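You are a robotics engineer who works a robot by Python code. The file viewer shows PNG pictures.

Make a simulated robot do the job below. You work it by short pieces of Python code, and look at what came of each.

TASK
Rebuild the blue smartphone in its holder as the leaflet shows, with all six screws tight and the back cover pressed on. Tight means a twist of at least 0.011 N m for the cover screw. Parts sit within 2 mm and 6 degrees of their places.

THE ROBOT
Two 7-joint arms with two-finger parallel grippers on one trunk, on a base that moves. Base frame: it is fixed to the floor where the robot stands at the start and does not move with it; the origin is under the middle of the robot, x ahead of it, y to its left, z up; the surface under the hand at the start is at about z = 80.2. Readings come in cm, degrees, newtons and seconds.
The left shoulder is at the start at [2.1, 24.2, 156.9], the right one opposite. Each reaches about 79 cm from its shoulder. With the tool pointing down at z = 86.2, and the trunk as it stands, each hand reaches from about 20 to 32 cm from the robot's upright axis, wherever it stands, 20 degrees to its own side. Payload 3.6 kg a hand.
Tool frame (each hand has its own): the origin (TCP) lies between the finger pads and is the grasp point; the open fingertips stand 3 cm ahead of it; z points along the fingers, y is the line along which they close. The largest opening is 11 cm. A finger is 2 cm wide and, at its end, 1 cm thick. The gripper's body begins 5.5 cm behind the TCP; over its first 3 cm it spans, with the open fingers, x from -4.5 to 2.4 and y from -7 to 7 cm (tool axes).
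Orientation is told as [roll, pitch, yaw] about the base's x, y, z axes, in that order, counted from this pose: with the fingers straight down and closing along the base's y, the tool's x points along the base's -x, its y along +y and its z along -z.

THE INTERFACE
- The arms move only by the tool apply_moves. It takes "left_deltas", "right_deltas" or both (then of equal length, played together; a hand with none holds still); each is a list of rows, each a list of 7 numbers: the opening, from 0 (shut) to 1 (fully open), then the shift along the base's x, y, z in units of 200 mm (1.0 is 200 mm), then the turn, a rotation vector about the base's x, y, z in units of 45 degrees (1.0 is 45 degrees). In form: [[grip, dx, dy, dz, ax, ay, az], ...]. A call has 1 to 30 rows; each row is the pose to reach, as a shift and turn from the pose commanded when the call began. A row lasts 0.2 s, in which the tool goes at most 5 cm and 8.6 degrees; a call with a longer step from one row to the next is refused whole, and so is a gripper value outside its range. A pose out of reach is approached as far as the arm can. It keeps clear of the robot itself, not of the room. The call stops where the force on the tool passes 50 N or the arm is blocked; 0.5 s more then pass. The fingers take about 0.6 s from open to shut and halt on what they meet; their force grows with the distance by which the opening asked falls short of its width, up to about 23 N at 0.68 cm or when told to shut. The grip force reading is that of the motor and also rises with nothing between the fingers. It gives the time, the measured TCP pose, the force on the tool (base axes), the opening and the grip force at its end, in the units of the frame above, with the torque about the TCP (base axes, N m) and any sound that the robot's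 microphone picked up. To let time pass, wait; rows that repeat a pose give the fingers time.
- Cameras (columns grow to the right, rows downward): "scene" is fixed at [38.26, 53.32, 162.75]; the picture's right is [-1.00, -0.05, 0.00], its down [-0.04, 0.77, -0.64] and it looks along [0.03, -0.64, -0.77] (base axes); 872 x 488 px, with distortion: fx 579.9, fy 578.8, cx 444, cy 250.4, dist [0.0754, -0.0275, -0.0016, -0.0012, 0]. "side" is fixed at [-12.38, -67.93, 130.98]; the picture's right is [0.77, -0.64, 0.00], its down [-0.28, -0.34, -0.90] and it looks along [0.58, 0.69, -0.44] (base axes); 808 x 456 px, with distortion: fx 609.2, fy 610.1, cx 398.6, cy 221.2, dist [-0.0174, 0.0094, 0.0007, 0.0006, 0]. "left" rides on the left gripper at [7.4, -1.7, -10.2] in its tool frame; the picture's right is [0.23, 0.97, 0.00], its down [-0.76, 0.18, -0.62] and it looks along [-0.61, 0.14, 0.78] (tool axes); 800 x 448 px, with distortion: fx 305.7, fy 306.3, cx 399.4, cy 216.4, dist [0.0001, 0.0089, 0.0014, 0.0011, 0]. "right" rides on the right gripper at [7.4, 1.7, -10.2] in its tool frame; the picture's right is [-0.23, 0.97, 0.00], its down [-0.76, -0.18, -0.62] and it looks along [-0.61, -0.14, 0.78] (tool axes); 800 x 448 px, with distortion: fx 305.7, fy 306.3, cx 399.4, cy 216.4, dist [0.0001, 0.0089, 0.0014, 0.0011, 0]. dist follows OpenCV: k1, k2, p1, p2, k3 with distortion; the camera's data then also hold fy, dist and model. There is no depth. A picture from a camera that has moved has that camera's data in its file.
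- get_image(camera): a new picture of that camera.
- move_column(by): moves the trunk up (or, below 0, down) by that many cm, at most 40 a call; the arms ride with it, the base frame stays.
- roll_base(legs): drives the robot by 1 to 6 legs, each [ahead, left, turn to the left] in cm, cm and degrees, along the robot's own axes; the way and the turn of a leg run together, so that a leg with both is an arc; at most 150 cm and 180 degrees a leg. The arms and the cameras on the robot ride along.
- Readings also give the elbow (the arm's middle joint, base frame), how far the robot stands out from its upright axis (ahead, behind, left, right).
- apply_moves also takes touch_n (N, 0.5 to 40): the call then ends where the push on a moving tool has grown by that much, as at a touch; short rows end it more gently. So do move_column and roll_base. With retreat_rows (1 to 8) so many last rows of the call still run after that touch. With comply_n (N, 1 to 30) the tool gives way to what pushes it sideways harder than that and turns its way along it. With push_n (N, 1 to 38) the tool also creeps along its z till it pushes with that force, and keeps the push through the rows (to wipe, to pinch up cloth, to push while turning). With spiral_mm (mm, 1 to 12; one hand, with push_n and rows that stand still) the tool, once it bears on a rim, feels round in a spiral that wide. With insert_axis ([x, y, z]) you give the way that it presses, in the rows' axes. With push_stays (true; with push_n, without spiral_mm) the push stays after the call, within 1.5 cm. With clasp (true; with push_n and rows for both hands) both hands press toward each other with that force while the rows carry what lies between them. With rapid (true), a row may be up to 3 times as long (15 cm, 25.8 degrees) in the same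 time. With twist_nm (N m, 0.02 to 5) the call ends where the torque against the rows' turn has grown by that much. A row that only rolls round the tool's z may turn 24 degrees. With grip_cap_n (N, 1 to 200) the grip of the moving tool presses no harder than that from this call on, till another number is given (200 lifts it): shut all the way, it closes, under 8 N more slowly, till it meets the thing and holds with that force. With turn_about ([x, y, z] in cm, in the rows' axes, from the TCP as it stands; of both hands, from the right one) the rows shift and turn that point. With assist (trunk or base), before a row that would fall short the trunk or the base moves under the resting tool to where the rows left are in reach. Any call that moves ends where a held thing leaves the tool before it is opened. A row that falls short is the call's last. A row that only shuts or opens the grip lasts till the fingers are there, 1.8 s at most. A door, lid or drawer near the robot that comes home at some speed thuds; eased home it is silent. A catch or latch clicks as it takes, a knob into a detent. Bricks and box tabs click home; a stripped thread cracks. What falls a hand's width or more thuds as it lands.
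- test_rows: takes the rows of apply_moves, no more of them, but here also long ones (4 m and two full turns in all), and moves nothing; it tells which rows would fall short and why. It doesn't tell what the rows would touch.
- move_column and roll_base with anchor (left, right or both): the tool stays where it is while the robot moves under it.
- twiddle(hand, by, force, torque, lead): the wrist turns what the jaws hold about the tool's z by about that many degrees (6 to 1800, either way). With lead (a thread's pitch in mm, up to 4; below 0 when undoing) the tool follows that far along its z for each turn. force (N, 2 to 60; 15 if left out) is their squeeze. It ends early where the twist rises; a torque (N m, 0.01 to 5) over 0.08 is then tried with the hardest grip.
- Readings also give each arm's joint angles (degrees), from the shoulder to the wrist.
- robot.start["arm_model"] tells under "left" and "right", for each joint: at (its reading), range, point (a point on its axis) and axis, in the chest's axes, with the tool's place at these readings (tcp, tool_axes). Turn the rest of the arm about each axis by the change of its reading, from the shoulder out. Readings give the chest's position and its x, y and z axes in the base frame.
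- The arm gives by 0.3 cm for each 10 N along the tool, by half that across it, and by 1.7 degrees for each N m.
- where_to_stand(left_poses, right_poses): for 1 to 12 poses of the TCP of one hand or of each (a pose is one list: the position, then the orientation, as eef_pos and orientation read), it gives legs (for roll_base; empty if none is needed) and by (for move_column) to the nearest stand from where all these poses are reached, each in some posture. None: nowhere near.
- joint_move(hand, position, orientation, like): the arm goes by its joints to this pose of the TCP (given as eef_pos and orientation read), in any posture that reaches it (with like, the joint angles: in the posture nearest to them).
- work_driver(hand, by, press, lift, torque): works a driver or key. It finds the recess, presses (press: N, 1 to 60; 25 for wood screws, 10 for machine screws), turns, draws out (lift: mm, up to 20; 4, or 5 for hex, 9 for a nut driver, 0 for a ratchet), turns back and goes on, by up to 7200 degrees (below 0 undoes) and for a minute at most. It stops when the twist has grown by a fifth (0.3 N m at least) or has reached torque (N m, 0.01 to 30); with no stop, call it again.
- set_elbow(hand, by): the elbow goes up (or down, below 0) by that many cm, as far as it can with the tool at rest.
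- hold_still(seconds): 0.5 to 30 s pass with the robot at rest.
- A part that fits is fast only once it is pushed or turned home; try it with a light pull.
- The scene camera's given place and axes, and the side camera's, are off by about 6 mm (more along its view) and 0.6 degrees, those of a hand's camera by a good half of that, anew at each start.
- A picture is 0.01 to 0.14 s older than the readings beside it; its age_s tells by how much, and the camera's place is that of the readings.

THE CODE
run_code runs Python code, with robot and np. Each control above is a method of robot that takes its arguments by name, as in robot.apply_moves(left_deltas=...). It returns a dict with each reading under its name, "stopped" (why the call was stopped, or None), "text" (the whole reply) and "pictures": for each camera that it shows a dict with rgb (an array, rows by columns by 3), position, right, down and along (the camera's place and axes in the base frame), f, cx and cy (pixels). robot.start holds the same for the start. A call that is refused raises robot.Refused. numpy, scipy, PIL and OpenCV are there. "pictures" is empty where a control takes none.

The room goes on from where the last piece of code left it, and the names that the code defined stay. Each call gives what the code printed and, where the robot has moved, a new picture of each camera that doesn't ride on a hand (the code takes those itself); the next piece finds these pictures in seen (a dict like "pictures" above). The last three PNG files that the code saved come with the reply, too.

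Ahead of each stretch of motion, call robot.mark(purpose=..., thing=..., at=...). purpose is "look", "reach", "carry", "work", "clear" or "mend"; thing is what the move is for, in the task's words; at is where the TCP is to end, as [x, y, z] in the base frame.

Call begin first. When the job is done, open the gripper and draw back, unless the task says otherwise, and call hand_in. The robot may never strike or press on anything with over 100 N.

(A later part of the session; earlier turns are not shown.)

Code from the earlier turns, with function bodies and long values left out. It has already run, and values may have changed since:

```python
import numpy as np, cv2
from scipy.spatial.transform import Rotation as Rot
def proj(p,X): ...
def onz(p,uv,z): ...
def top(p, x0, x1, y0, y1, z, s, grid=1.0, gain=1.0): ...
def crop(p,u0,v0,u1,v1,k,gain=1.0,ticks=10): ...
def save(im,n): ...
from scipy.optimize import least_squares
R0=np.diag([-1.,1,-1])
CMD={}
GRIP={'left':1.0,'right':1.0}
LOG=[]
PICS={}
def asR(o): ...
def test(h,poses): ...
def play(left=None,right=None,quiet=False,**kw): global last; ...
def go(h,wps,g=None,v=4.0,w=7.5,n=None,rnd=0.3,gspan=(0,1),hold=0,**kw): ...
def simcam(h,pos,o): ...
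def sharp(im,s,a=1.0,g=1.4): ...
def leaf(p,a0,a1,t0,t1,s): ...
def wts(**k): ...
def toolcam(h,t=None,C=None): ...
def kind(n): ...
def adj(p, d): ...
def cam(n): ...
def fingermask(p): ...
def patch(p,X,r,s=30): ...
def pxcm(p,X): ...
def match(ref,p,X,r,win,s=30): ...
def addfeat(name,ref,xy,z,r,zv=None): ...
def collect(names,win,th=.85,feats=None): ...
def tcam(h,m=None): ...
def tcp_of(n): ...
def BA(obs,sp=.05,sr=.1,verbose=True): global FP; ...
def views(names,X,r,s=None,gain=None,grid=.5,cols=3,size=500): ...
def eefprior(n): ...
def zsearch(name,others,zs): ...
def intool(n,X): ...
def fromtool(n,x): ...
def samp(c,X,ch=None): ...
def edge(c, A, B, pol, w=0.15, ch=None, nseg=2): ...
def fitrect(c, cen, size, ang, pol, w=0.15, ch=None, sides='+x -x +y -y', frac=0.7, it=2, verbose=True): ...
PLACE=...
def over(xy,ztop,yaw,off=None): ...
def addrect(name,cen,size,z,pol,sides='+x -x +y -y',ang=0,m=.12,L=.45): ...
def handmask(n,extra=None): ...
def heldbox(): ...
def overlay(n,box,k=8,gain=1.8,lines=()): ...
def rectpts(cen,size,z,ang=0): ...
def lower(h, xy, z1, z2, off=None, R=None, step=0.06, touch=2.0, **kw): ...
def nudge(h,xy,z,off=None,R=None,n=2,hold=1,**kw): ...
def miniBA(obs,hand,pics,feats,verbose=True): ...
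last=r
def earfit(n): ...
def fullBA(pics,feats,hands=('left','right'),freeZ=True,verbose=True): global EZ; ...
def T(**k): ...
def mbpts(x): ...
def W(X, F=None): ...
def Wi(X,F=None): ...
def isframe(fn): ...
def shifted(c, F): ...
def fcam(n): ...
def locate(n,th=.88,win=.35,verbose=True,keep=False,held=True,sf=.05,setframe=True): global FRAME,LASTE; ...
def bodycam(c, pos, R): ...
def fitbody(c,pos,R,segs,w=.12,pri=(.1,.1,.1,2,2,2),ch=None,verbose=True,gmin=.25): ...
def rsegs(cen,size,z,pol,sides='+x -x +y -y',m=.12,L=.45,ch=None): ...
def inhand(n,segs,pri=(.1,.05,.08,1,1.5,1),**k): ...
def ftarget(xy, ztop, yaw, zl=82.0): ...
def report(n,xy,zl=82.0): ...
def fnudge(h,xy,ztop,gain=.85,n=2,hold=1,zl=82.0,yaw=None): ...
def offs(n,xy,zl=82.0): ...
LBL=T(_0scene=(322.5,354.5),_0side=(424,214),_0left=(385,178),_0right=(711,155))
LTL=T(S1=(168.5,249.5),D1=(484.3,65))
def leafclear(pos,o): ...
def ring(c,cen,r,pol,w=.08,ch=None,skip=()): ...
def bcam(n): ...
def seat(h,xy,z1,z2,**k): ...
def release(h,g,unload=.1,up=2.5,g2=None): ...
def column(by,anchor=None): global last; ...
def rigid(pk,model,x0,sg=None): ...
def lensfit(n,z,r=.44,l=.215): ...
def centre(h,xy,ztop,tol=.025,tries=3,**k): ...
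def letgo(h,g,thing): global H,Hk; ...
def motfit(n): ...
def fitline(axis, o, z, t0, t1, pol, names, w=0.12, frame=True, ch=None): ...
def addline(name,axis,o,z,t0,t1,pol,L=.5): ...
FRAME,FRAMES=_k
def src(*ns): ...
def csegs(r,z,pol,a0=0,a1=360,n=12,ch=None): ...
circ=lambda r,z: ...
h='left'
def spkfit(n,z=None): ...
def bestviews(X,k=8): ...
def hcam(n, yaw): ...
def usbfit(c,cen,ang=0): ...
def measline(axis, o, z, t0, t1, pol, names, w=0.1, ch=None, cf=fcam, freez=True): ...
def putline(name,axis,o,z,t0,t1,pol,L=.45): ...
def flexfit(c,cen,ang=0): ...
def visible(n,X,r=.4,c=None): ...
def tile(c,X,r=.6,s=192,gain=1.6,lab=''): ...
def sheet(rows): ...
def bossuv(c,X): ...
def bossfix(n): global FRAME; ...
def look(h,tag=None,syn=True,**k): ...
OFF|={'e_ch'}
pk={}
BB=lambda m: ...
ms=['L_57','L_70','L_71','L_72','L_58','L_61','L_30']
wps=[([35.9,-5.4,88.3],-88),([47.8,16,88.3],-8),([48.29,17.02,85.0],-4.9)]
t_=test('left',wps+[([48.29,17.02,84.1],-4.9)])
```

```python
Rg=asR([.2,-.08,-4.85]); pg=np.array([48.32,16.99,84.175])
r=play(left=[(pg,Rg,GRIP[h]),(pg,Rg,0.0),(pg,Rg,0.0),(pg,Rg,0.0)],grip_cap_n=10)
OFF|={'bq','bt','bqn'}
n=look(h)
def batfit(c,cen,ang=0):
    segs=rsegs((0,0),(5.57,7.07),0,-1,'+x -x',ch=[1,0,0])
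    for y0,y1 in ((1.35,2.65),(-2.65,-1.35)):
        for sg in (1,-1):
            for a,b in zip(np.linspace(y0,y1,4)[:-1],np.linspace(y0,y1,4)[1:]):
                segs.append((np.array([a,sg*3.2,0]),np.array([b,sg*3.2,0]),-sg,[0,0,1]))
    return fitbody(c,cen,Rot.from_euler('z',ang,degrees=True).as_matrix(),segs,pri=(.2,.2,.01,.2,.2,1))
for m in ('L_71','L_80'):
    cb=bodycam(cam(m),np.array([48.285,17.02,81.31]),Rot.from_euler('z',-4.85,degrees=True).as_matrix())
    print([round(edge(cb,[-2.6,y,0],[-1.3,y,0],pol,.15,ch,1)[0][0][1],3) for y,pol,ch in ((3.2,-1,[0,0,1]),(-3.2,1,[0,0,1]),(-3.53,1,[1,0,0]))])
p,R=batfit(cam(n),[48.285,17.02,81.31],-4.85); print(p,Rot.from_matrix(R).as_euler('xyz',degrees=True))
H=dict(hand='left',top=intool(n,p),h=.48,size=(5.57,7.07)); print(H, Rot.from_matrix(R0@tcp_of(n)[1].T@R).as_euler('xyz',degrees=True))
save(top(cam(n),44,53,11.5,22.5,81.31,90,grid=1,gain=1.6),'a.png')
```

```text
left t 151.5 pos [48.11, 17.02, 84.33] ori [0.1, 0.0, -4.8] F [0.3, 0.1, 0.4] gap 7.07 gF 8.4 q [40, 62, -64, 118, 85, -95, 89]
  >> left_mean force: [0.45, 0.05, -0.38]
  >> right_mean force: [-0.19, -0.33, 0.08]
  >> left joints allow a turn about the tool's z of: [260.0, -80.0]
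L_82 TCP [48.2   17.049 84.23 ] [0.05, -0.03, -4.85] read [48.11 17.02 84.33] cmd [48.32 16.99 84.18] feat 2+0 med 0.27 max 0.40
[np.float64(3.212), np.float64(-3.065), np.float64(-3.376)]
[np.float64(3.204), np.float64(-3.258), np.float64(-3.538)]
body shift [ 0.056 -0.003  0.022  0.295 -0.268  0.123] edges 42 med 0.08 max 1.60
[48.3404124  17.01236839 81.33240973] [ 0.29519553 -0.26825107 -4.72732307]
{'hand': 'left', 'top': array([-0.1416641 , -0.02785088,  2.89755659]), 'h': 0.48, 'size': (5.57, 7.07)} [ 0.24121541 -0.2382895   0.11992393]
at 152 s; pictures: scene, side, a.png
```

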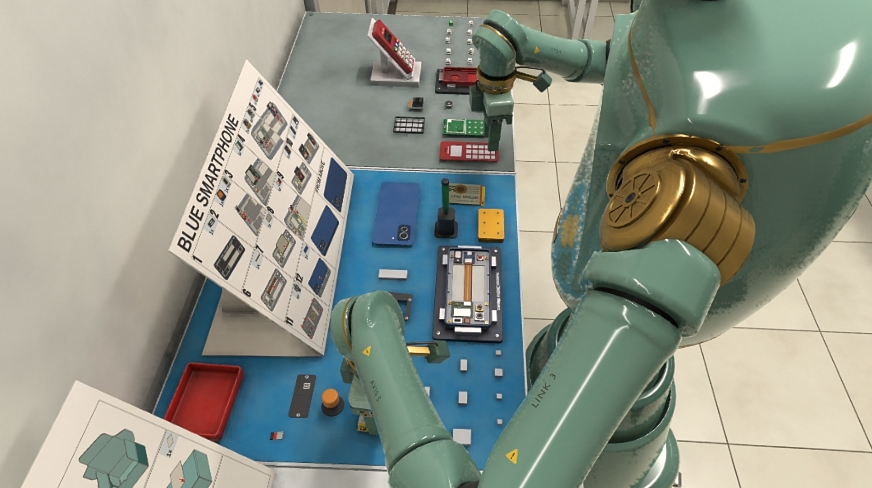

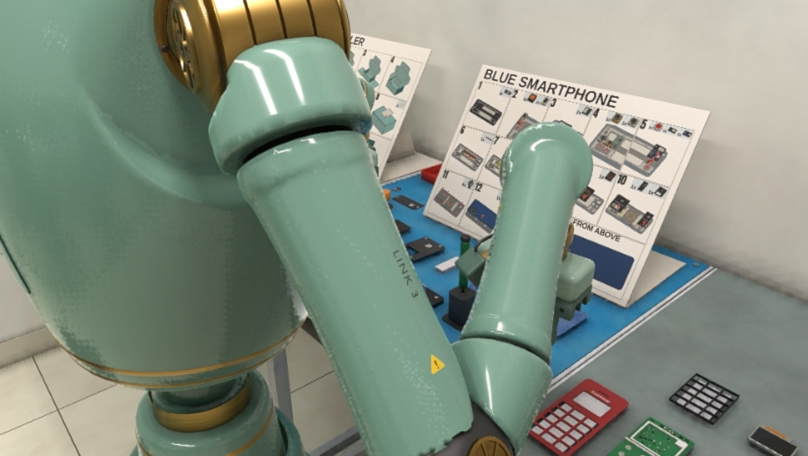

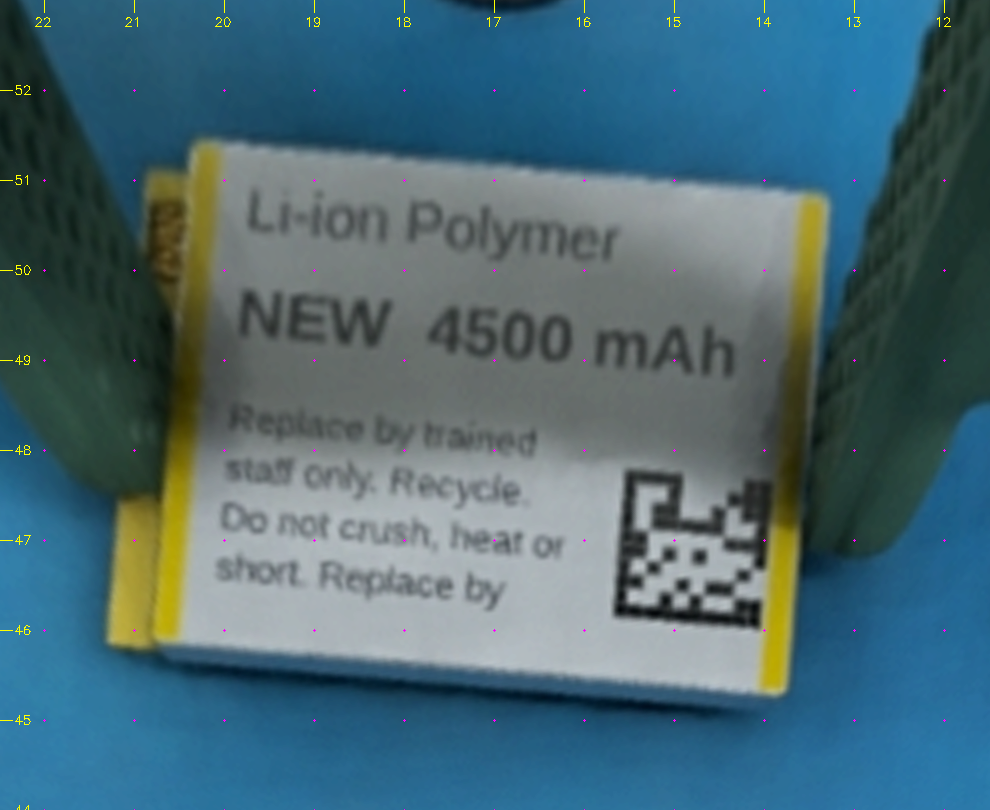

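```python
src('match')
def track(refc,c,pos,R,pts,r=.45,win=.3,th=.85,pri=(.3,.3,.3,3,3,3),verbose=True):
    # refc: camera in body coordinates; c: camera in outer coordinates; returns body pose
    pos=np.array(pos,float); p0,Ra=pos.copy(),R.copy(); x=np.zeros(6)
    for it in range(3):
        cb=bodycam(c,pos,R); X=[];U=[]
        for P_ in pts:
            m=match(refc,cb,np.array(P_,float),r,win if it==0 else .15)
            if m and m[1]>th: X.append(P_);U.append(m[0])
        X=np.array(X,float);U=np.array(U)
        def err(x): return proj(c,X@(Ra@Rot.from_rotvec(np.radians(x[3:])).as_matrix()).T+p0+Ra@x[:3])-U
        def res(x):
            b=err(x).ravel()/.1; return np.r_[b*np.sqrt(np.log1p(b*b/4)*4/(b*b+1e-9)),x/np.array(pri)]
        x=least_squares(res,x).x; pos=p0+Ra@x[:3]; R=Ra@Rot.from_rotvec(np.radians(x[3:])).as_matrix()
    if verbose: print('track',pos.round(3),Rot.from_matrix(R).as_euler('xyz',degrees=True).round(2),'n',len(X),'med %.2f max %.2f'%(np.median(abs(err(x))),abs(err(x)).max()))
    return pos,R
Rz=lambda a: Rot.from_euler('z',a,degrees=True).as_matrix()
c80=cam('L_80'); cen,sz,an=fitrect(c80,[48.285,17.02,81.31],(5.57,7.07),-4.85,-1,ch=[1,0,0],frac=.8)
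cb=bodycam(c80,np.array([48.285,17.02,81.31]),Rz(-4.85))
print([round(edge(cb,[-2.4,y,0],[2.4,y,0],pol,.1,ch,1)[0][0][1],3) for y,pol,ch in ((3.22,-1,[0,0,1]),(-3.24,1,[0,0,1]),(-3.53,1,[1,0,0]),(3.53,-1,[1,0,0]))])
BATREF=bodycam(c80,np.array([48.285,17.0,81.31]),Rz(-4.85))
BATP=[(x,y,0) for x in (-2,-1.2,-.4,.8,1.9) for y in (-2.6,-1.7,-.8,.1,1,1.9,2.7)]
track(BATREF,cam('L_71'),[48.285,17.0,81.31],Rz(-4.85),BATP)
track(BATREF,cam('L_81'),[48.285,17.0,81.31],Rz(-4.85),BATP)
track(BATREF,cam('L_82'),[48.285,17.0,81.31],Rz(-4.85),BATP)
pb,Rb=track(BATREF,hcam(n,0),R0@H['top'],np.eye(3),BATP)
```

```text
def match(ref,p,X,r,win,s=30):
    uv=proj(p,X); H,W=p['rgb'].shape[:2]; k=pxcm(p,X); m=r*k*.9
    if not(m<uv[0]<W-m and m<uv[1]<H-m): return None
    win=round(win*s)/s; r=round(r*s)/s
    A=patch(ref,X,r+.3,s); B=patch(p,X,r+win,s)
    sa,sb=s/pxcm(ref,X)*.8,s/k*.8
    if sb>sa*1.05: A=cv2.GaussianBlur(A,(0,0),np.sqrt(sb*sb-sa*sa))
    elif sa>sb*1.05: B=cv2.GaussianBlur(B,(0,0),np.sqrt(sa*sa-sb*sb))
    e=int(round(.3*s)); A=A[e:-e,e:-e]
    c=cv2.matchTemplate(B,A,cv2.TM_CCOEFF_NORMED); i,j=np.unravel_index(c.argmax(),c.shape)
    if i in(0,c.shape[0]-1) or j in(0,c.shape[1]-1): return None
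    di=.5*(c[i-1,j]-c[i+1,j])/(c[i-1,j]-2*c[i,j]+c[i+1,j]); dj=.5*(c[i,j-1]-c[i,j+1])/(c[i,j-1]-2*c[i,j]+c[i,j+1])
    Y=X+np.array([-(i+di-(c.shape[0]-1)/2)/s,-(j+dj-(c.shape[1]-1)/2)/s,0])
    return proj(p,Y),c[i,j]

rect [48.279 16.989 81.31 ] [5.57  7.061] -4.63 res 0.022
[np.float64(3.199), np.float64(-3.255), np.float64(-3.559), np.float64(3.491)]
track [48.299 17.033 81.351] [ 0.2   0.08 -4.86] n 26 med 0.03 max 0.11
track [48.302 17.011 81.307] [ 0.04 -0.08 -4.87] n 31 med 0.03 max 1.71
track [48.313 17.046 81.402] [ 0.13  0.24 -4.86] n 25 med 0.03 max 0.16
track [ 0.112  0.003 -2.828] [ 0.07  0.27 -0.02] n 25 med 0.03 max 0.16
at 152 s; pictures: none, as the robot has not moved
```

```python
H['top']=np.array([-.108,0,2.828]); xy=PLACE['bat']
tp=ftarget(xy,82.95,0); print(tp[0])
p0=CMD['left'][0]
wps=[(p0+[0,0,3.8],CMD[h][1]),(tp[0]+[.2,.4,1.9],tp[1]),(tp[0],tp[1])]
t_=test('left',wps); print(t_)
if t_.startswith('every'):
    robot.mark(purpose='carry',thing='new battery',at=[35.59,-6.02,85.33])
    r=go('left',wps,hold=1)
    n=look('left'); report(n,xy)
    pb,Rb=track(BATREF,hcam(n,0),R0@H['top'],np.eye(3),BATP)
    save(np.clip(PICS[n]['rgb']*1.8,0,255).astype(np.uint8),'b.png')
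    save(top(fcam(n),31.5,40,-12,1,82.06,110,gain=1.8,grid=.5),'a.png')
```

```text
[35.5914234  -6.02343087 85.77683147]
every row is in reach
  left t 154.1 pos [35.63, -5.9, 85.72] ori [-0.2, 0.1, -0.3] F [0.6, 0.3, -0.3] gap 7.07 gF 8.7 q [50, 22, -84, 120, 89, -123, 147]
  >> left joints allow a turn about the tool's z of: [320.0, -20.0]
L_83 TCP [35.626 -5.931 85.735] [-0.07, 0.12, -0.34] read [35.63 -5.9  85.72] cmd [35.59 -6.02 85.78] feat 14+1 med 0.28 max 0.90 | edges 26 med 0.04 | frame [ 0.036  0.001 -0.    -0.003 -0.003 -0.055]
   bosses 3 [-0.006 -0.003]
part top (frame) [35.693 -5.933 82.907] off [0.028 0.077] ori (frame) [-0.06  0.12 -0.29]
track [ 0.107  0.004 -2.824] [ 0.03  0.21 -0.01] n 21 med 0.03 max 0.61
at 154 s; pictures: scene, side, b.png, a.png
```

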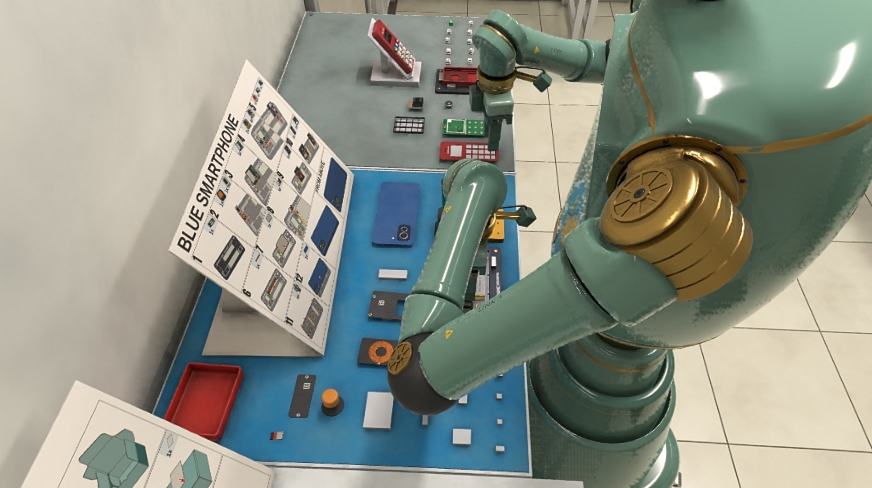

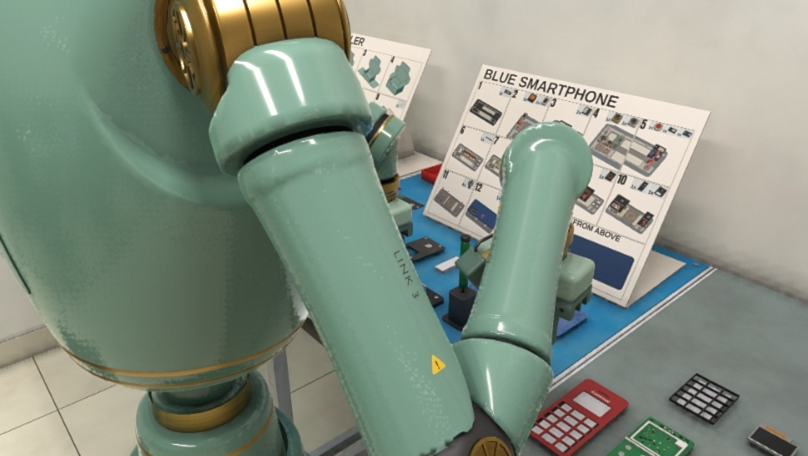

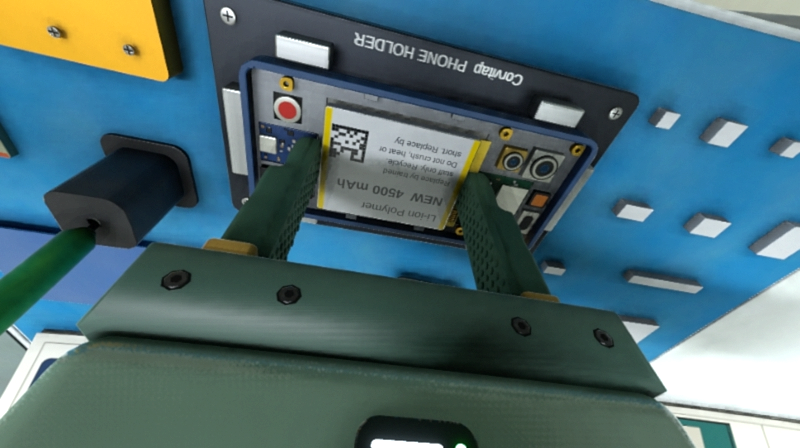

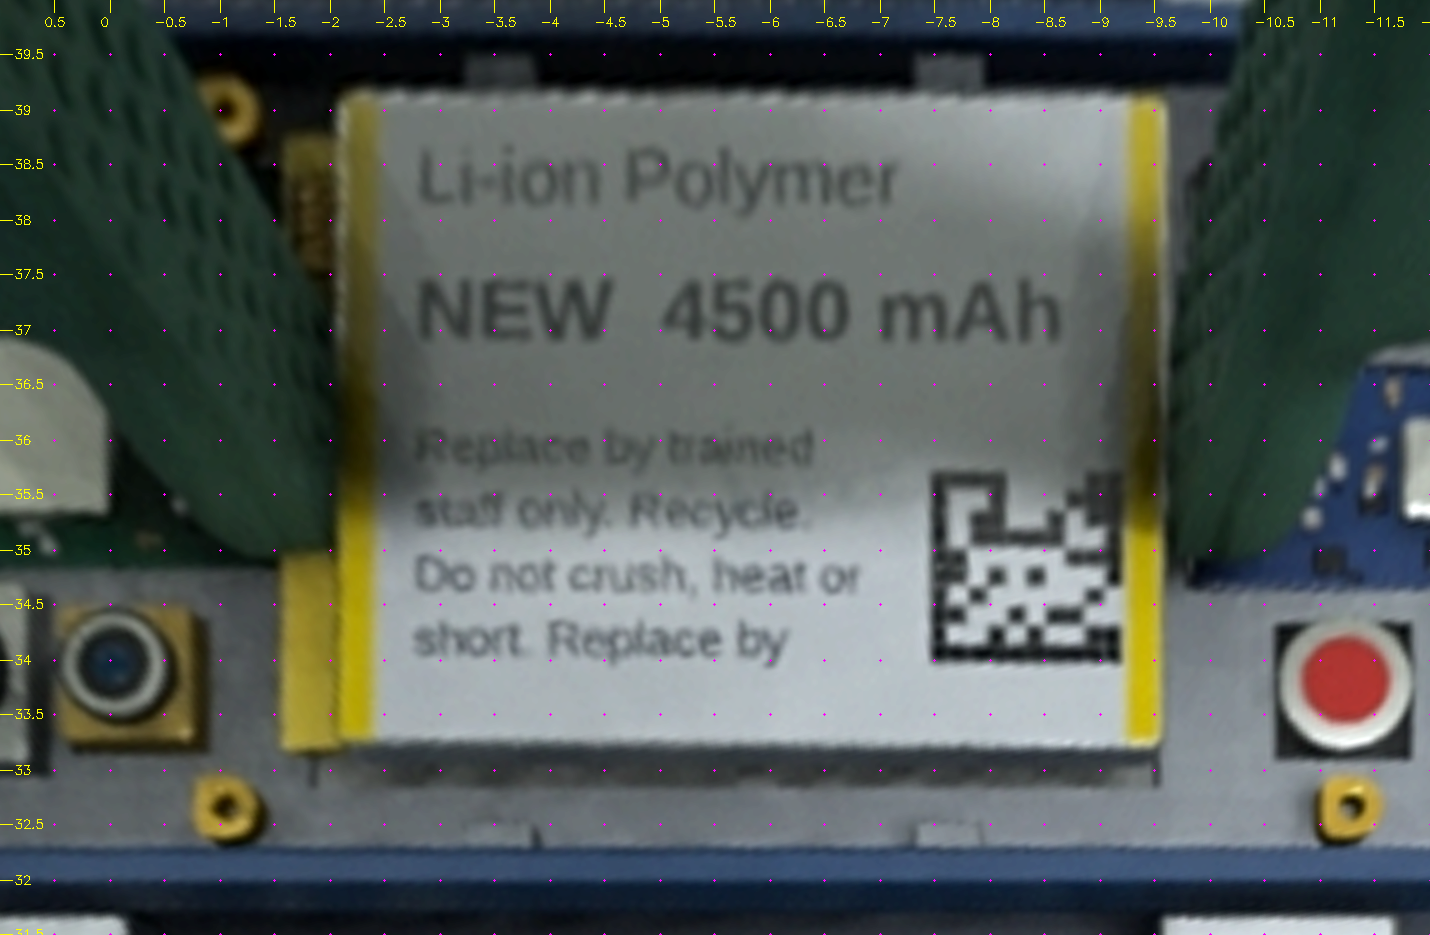

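```python
tp=ftarget(xy,82.66,0); p0,Ra=CMD[h]
d=tp[0]-p0; d[:2]*=.75
r=go(h,[(p0+d,tp[1])],n=3,hold=1)
n=look('left'); report(n,xy)
```

```text
left t 155.0 pos [35.79, -6.0, 85.35] ori [0.0, 0.1, 0.2] F [-0.3, -0.5, -0.9] gap 7.07 gF 8.7 q [50, 22, -84, 120, 89, -123, 147]
  >> left joints allow a turn about the tool's z of: [320.0, -20.0]
L_84 TCP [35.671 -6.06  85.484] [-0.0, 0.1, 0.18] read [35.79 -6.   85.35] cmd [35.6  -5.99 85.49] feat 13+0 med 0.29 max 0.95 | edges 26 med 0.03 | frame [ 0.034 -0.    -0.    -0.002 -0.004 -0.052]
   bosses 3 [-0.008  0.002]
part top (frame) [35.741 -6.061 82.656] off [ 0.076 -0.051] ori (frame) [-0.    0.11  0.23]
at 155 s; pictures: scene, side
```

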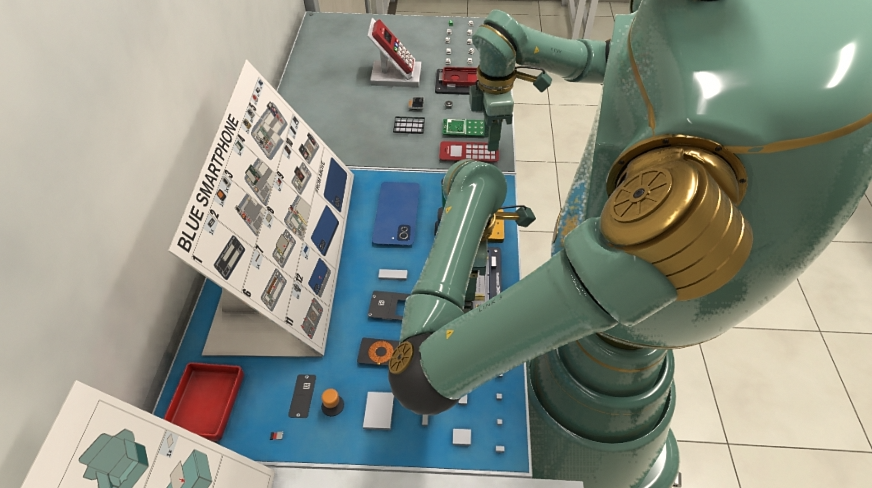

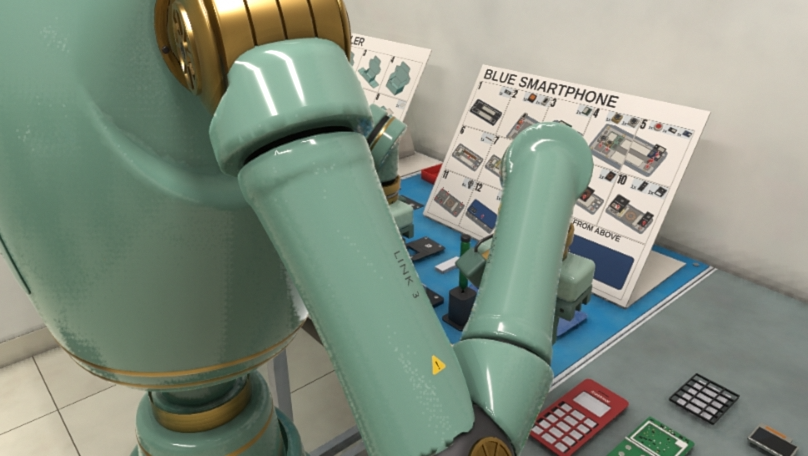

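```python
p0,Ra=CMD[h]; Rt=Rz(-.15)@Ra
rows=[(p0+[-.06,.035,-.04],Rt,0.),(p0+[-.06,.035,-.1],Rt,0.)]+[(p0+[-.06,.035,-.16],Rt,0.)]*3
r=play(left=rows)
n=look('left'); report(n,xy)
pb,Rb=track(BATREF,fcam(n),[*xy,82.5],np.eye(3),BATP)
```

```text
left t 156.1 pos [35.47, -5.93, 85.42] ori [0.0, 0.1, 0.2] F [0.2, -0.4, -0.4] gap 7.07 gF 8.7 q [49, 22, -84, 120, 88, -123, 147]
  >> left_mean force: [0.19, -0.46, -0.93]
  >> right_mean force: [-0.34, 0.14, -0.34]
  >> left joints allow a turn about the tool's z of: [320.0, -20.0]
L_85 TCP [35.516 -5.977 85.392] [-0.02, 0.08, 0.16] read [35.47 -5.93 85.42] cmd [35.61 -6.02 85.32] feat 14+0 med 0.24 max 0.96 | edges 35 med 0.02 | frame [ 0.034  0.001 -0.    -0.003  0.002 -0.045]
   bosses 3 [-0.003 -0.001]
part top (frame) [35.587 -5.978 82.564] off [-0.078  0.032] ori (frame) [-0.02  0.08  0.2 ]
track [35.586 -5.975 82.569] [0.01 0.3  0.19] n 22 med 0.03 max 0.50
at 156 s; pictures: scene, side
```

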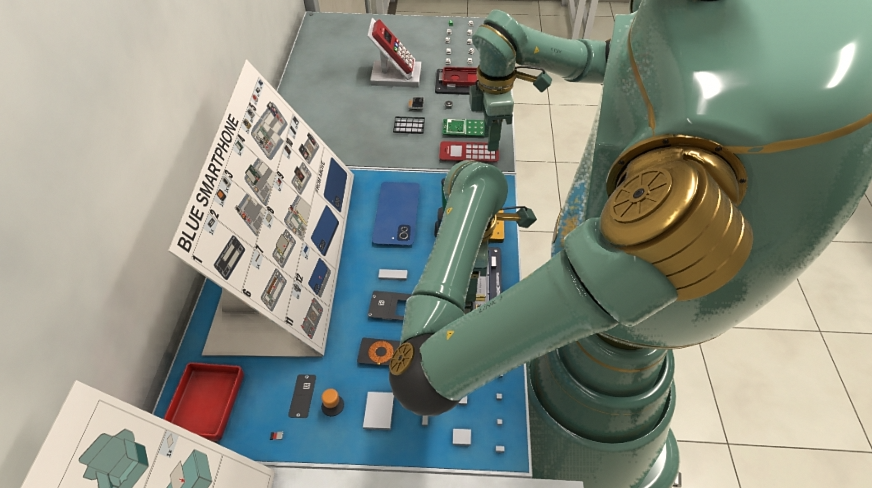

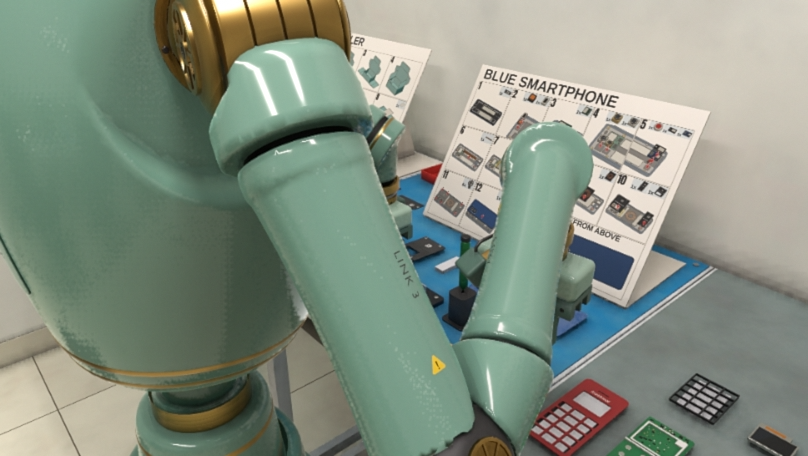

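```python
p0,Ra=CMD[h]; Rt=Rz(-.1)@Ra
rows=[(p0+[.03,-.015,-.04],Rt,0.),(p0+[.055,-.03,-.08],Rt,0.)]+[(p0+[.07,-.035,-.11],Rt,0.)]*3
r=play(left=rows)
n=look('left'); report(n,xy)
pb,Rb=track(BATREF,fcam(n),[*xy,82.5],np.eye(3),BATP)
```

```text
left t 157.2 pos [35.6, -5.99, 85.45] ori [0.0, 0.2, 0.2] F [-0.5, 1.9, 2.4] gap 7.07 gF 9.0 q [49, 22, -84, 119, 88, -123, 147]
  >> left_mean force: [-0.93, 0.68, 1.54]
  >> right_mean force: [-0.5, -0.23, 0.37]
  >> left joints allow a turn about the tool's z of: [320.0, -20.0]
  >> heard: snap
L_86 TCP [35.549 -5.966 85.32 ] [0.03, 0.19, 0.17] read [35.6  -5.99 85.45] cmd [35.59 -6.01 85.28] feat 14+0 med 0.23 max 0.96 | edges 34 med 0.03 | frame [ 0.034 -0.001 -0.    -0.001  0.022 -0.043]
   bosses 3 [-0.003  0.001]
part top (frame) [35.614 -5.965 82.492] off [-0.051  0.045] ori (frame) [0.03 0.17 0.22]
track [35.613 -5.962 82.496] [0.07 0.39 0.2 ] n 22 med 0.03 max 0.45
at 157 s; pictures: scene, side
```

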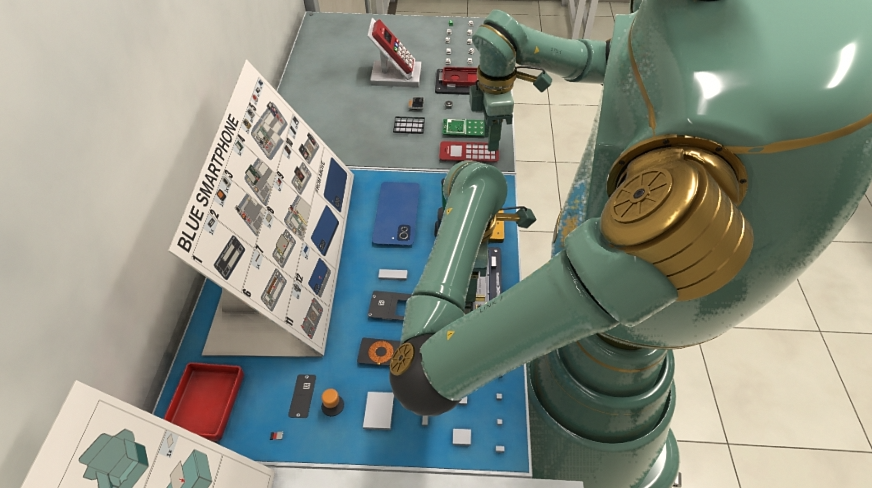

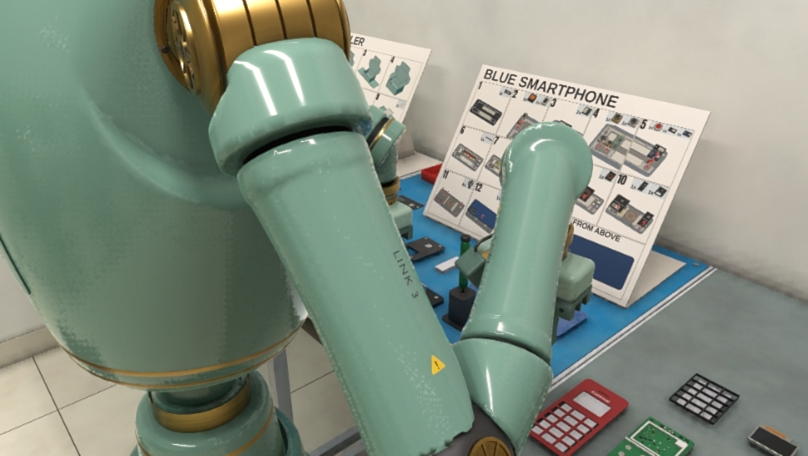

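```python
print(last['text'])
print([ (i,[l for l in t.split('\n') if 'heard' in l]) for i,(a,k,t) in enumerate(LOG) if 'heard' in t])
save(top(fcam(n),31.5,40,-12,1,82.06,110,gain=1.8,grid=.5),'a.png')
save(np.hstack([leaf(PICS['Leaf1'],0,25,-.5,10.5,60)]),'b.png')
```

```text
time_s: 157.2
left_eef_pos: [35.6, -5.99, 85.45]
left_orientation: [0.0, 0.2, 0.2]
left_force: [-0.5, 1.9, 2.4]
left_mean force: [-0.93, 0.68, 1.54]
left_ft_torque: [0.06, 0.02, -0.01]
left_finger_gap: 7.07
left_grip_force: 9.0
left_joint angles: [49.2, 21.8, -84.5, 119.4, 88.4, -122.7, 146.7]
left_elbow: [40.35, 22.62, 101.96]
right_eef_pos: [32.09, -36.07, 90.98]
right_orientation: [0.1, 0.3, 10.2]
right_force: [0.1, -0.4, -0.1]
right_mean force: [-0.5, -0.23, 0.37]
right_ft_torque: [-0.02, 0.01, -0.02]
right_finger_gap: 3.32
right_grip_force: 0.1
right_joint angles: [9.0, 37.5, -17.5, 135.1, 148.8, 163.5, 126.8]
right_elbow: [8.34, -48.02, 98.43]
left joints allow a turn about the tool's z of: [320.0, -20.0]
trunk travel left (down, up): [-35.2, 41.2]
robot x, y, heading: [7.84, -4.16, -12.1]
stands out: [36.3, 31.4, 38.7, 49.8]
chest position: [11.36, -5.01, 123.69]
chest axes: [[0.9722, -0.209, -0.1056], [0.2102, 0.9777, -0.0001], [0.1032, -0.0221, 0.9944]]
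heard: snap
[(92, ['heard: snap'])]
at 157 s; pictures: a.png, b.png
```

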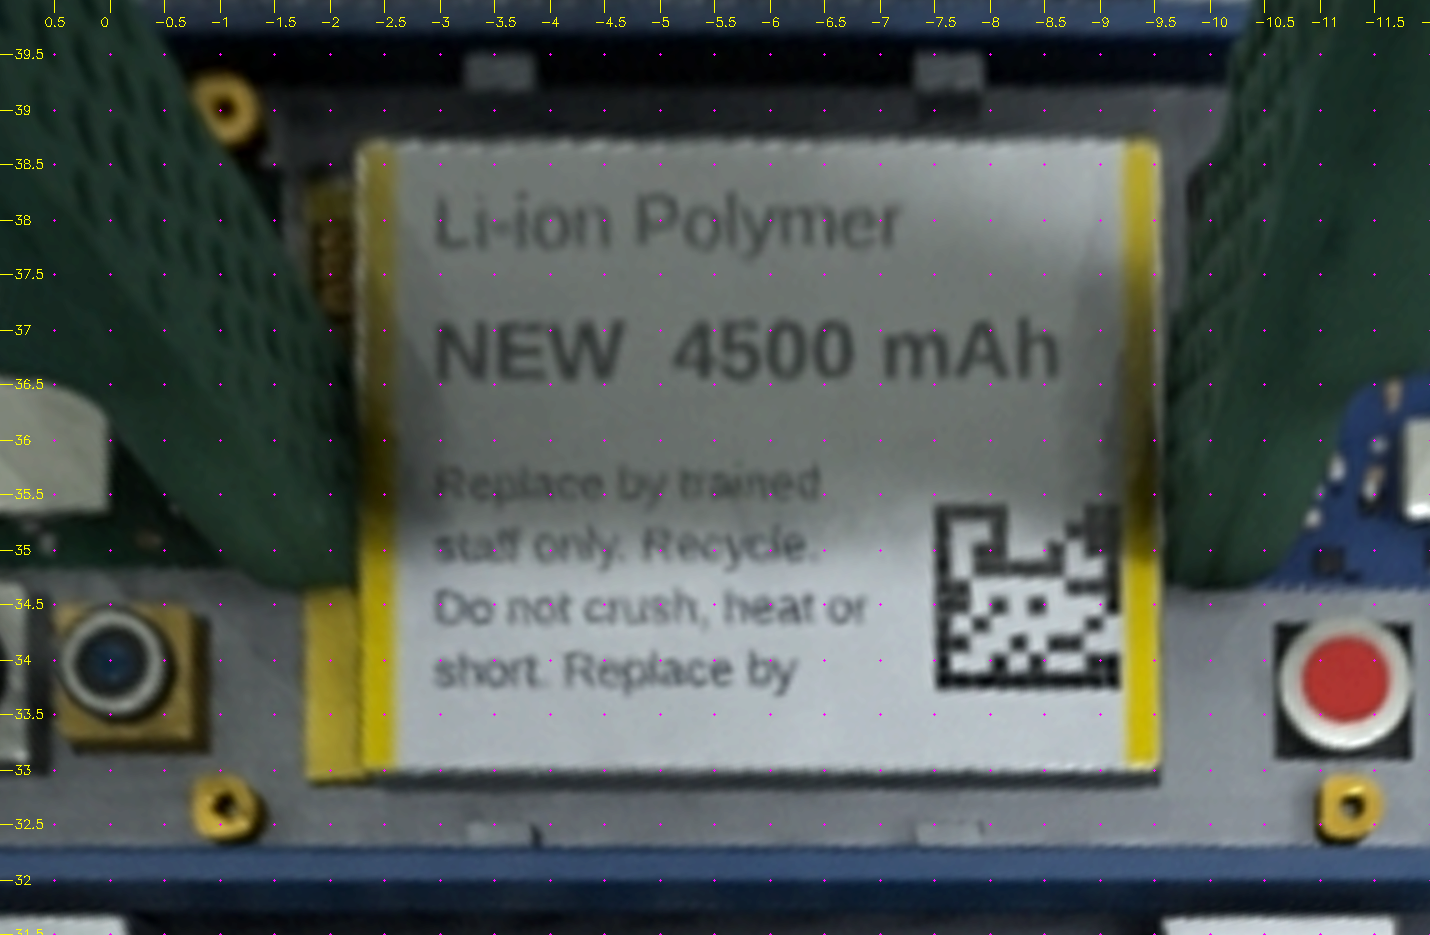

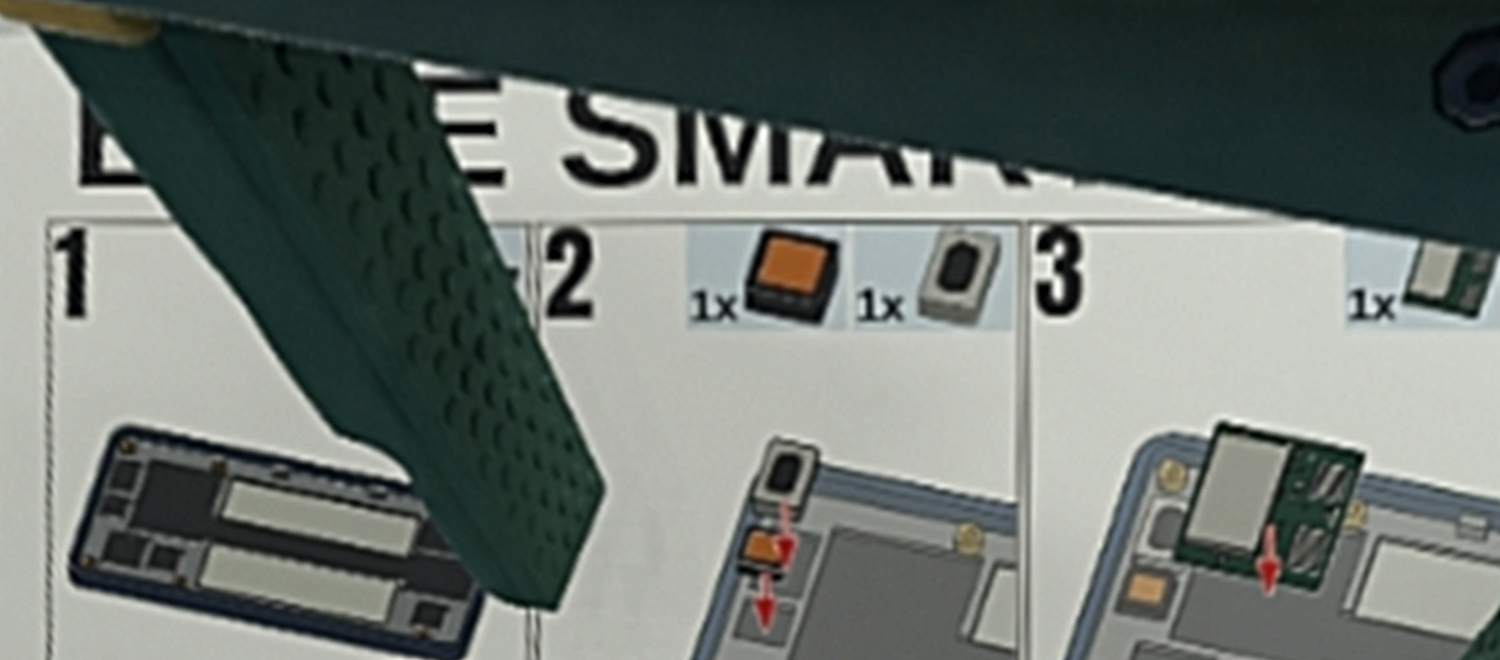

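```python
p0,Ra=CMD[h]
robot.mark(purpose='work',thing='flex cable plugs and battery',at=[35.57,-5.99,85.25])
rows=[(p0+[0,0,-.06],Ra,0.),(p0+[0,0,-.12],Ra,0.)]+[(p0+[0,0,-.15],Ra,0.)]*3
r=play(left=rows); print([l for l in r['text'].split('\n') if 'torque' in l or 'heard' in l])
n=look('left',sz=.03); report(n,xy)
pb,Rb=track(BATREF,fcam(n),[*xy,82.5],np.eye(3),BATP)
```

```text
left t 158.3 pos [35.6, -5.99, 85.45] ori [0.0, 0.2, 0.2] F [-1.6, 2.4, 4.0] gap 7.07 gF 8.9 q [49, 22, -84, 119, 88, -123, 147]
  >> left_mean force: [-1.65, 1.19, 3.88]
  >> right_mean force: [0.44, 0.34, 0.04]
  >> left joints allow a turn about the tool's z of: [320.0, -20.0]
['left_ft_torque: [0.05, 0.02, -0.02]', 'right_ft_torque: [0.03, 0.0, -0.01]']
L_87 TCP [35.553 -5.973 85.304] [0.04, 0.21, 0.16] read [35.6  -5.99 85.45] cmd [35.55 -5.97 85.17] feat 15+0 med 0.22 max 0.84 | edges 36 med 0.03 | frame [ 0.034 -0.    -0.009 -0.082  0.117 -0.068]
   bosses 3 [-0.003 -0.003]
part top (frame) [35.617 -5.968 82.483] off [-0.047  0.042] ori (frame) [0.13 0.09 0.23]
track [35.616 -5.965 82.487] [0.17 0.3  0.22] n 22 med 0.03 max 0.42
at 158 s; pictures: scene, side
```

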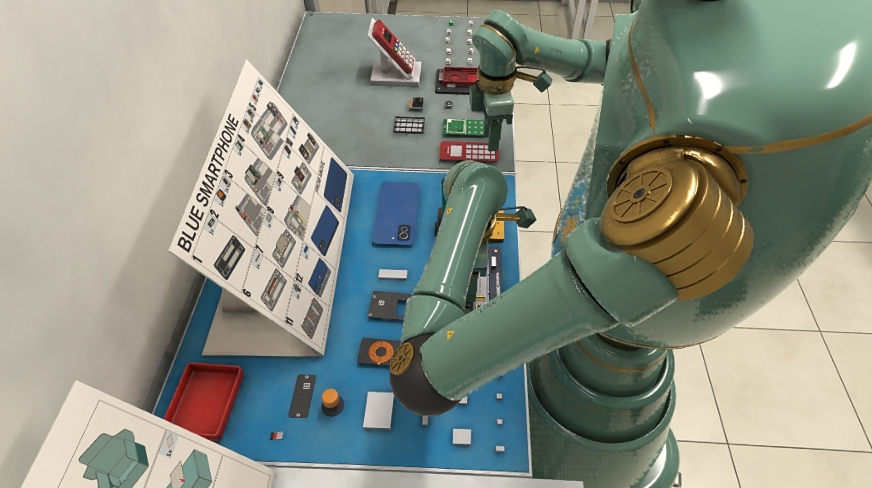

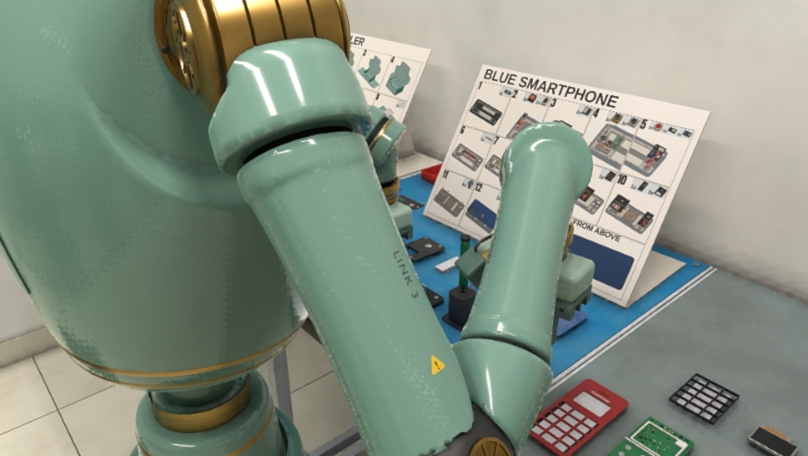

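```python
p0,Ra=CMD[h]
robot.mark(purpose='clear',thing='new battery',at=[35.55,-5.97,85.4])
rows=[(p0+[0,0,.09],Ra,0.),(p0+[0,0,.09],Ra,.68),(p0+[0,0,.1],Ra,.68),(p0+[0,0,.2],Ra,.68),(p0+[0,0,.3],Ra,.68)]
r=play(left=rows); Hk=H; H={}
FRAME[2:5]=0
n=look('left')
pb,Rb=track(BATREF,fcam(n),[*xy,82.42],np.eye(3),BATP)
save(top(fcam(n),31.5,40,-12,1,82.06,110,gain=1.8,grid=.5),'a.png')
```

```text
left t 159.8 pos [35.52, -6.12, 85.42] ori [0.1, -0.2, 0.3] F [0.6, 0.4, -0.8] gap 7.46 gF 0.1 q [50, 22, -85, 120, 88, -123, 147]
  >> left joints allow a turn about the tool's z of: [320.0, -20.0]
L_88 TCP [35.567 -6.024 85.412] [0.08, -0.33, 0.16] read [35.52 -6.12 85.42] cmd [35.55 -5.97 85.6 ] feat 14+0 med 0.26 max 1.08 | edges 36 med 0.03 | frame [ 0.034 -0.008 -0.    -0.005  0.009 -0.038]
   bosses 3 [-0.002  0.001]
track [35.678 -5.957 82.406] [-0.02 -0.14 -0.13] n 23 med 0.02 max 0.11
at 160 s; pictures: scene, side, a.png
```

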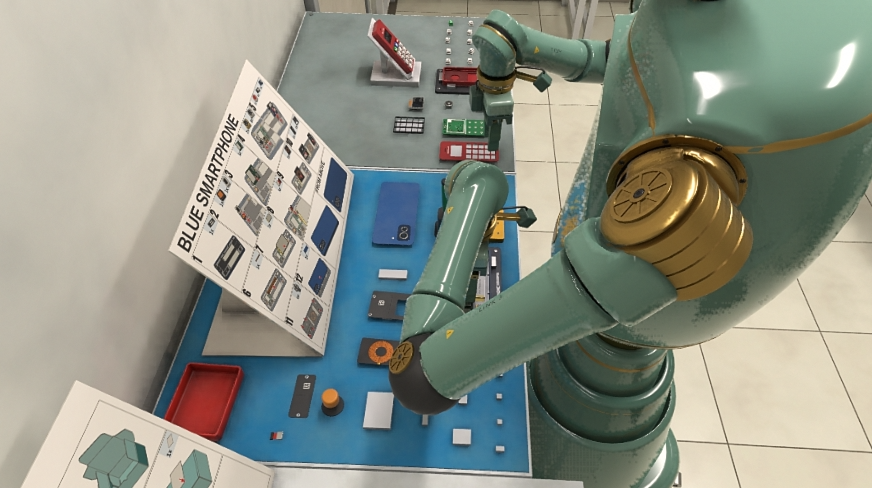

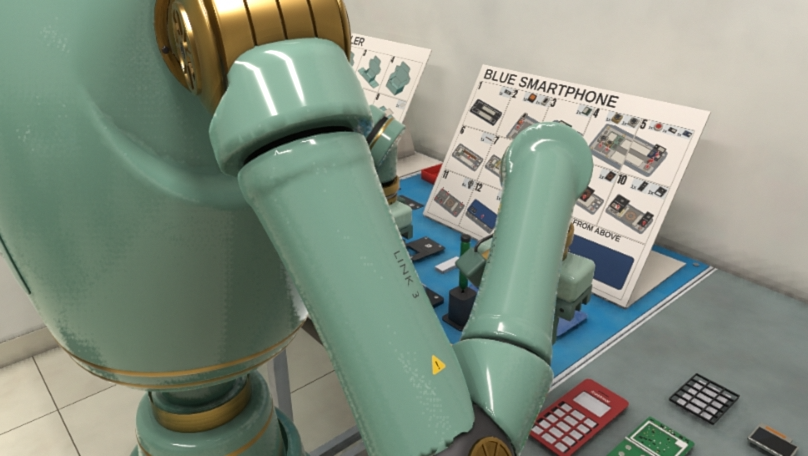

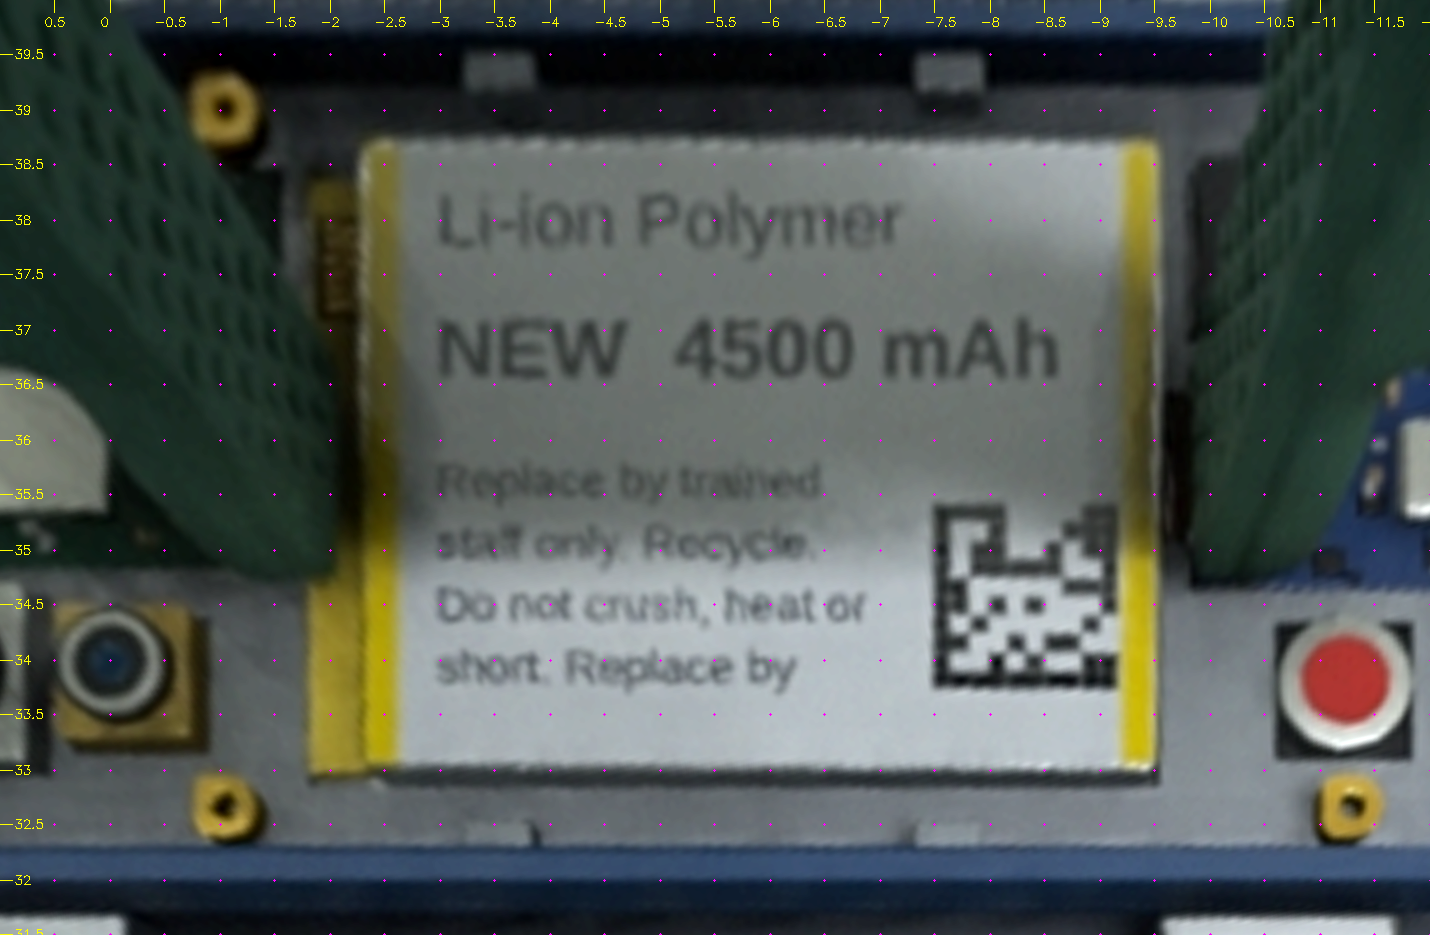

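```python
for i,(a,k,t) in enumerate(LOG):
    d=dict(l.split(': ',1) for l in t.split('\n') if ': ' in l)
    for hh in ('left','right'):
        if hh+'_deltas' in a:
            F=eval(d[hh+'_force']); M=eval(d.get(hh+'_mean force','None'))
            if F[2]>1.5 or (M and M[2]>1): print(i,hh,d['time_s'],d[hh+'_eef_pos'],F,M,d[hh+'_finger_gap'],{q:v for q,v in k.items()})
```

```text
12 left 27.3 [35.7, 1.78, 85.12] [-1.4, 0.8, 6.8] [-0.75, 0.73, 6.28] 0.92 {}
16 right 35.0 [29.08, -33.16, 83.37] [-0.9, 0.7, 1.6] None 1.55 {'grip_cap_n': 8}
20 right 44.9 [37.52, 1.6, 85.41] [-1.7, -0.6, 1.9] [-0.24, -0.41, 1.35] 1.55 {}
21 right 45.5 [37.26, 1.65, 85.4] [-2.7, 0.7, 2.0] [-2.39, -0.61, 1.56] 1.97 {}
31 left 63.6 [35.61, -2.2, 85.0] [0.8, 1.1, 1.6] [0.28, 0.36, 0.69] 7.68 {'grip_cap_n': 10}
39 left 77.7 [34.15, -0.31, 85.1] [-0.2, 0.9, 3.5] [0.38, 0.72, 3.9] 1.15 {}
45 left 90.3 [33.79, 1.26, 85.61] [-0.3, 0.1, 2.7] None 1.55 {}
46 left 90.9 [33.81, 1.22, 85.62] [-0.5, 0.3, 1.5] [0.28, -0.61, 2.19] 1.84 {}
49 left 95.6 [30.65, 14.62, 84.12] [-0.1, -0.5, 1.8] [0.02, 0.11, 0.35] 1.11 {'grip_cap_n': 8}
53 left 102.0 [33.63, -11.32, 85.49] [-0.8, 0.2, 2.2] [-0.42, 0.1, 2.73] 0.0 {}
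67 left 125.2 [66.68, 15.16, 83.06] [-1.1, 0.1, 0.7] [-0.36, -0.08, 1.52] 1.97 {'grip_cap_n': 8}
82 left 143.6 [35.78, -5.82, 84.87] [-0.7, -0.1, 2.5] [-0.32, 0.95, 1.51] 1.14 {}
92 left 157.2 [35.6, -5.99, 85.45] [-0.5, 1.9, 2.4] [-0.93, 0.68, 1.54] 7.07 {}
93 left 158.3 [35.6, -5.99, 85.45] [-1.6, 2.4, 4.0] [-1.65, 1.19, 3.88] 7.07 {}
at 160 s; pictures: none, as the robot has not moved
```

```python
c=cam('S5'); print(onz(c,(273,470),80.62),onz(c,(76,381),106.4),proj(c,[LBL,LTL]))
b=bestviews([63,21.9,80.3],10); print(b)
save(views([x[1] for x in b[:6]],[63,21.9,80.35],1.5,grid=.5),'a.png')
save(leaf(PICS['Leaf1'],11.5,21.5,14,27,90),'b.png')
save(crop(PICS['S5'],0,340,360,488,4),'c.png')
print(test('left',[([40,0,89],10),([55,18,89],70),([63,21.9,86],93),([63,21.9,83.2],93)]))
```

```text
[62.17107621 26.92062009 80.62      ] [ 76.85796525  27.01491898 106.4       ] [[322.58243201 354.73073448]
 [168.19048347 249.14596116]]
[(18.1, 'L_57'), (14.1, 'L_32'), (13.9, 'L_31'), (12.8, 'L_30'), (7.1, 'L1'), (6.9, 'S5'), (6.9, 'S4'), (6.9, 'S3'), (6.9, 'S2'), (6.9, 'S1')]
every row is in reach
at 160 s; pictures: scene, side, a.png, b.png, c.png
```

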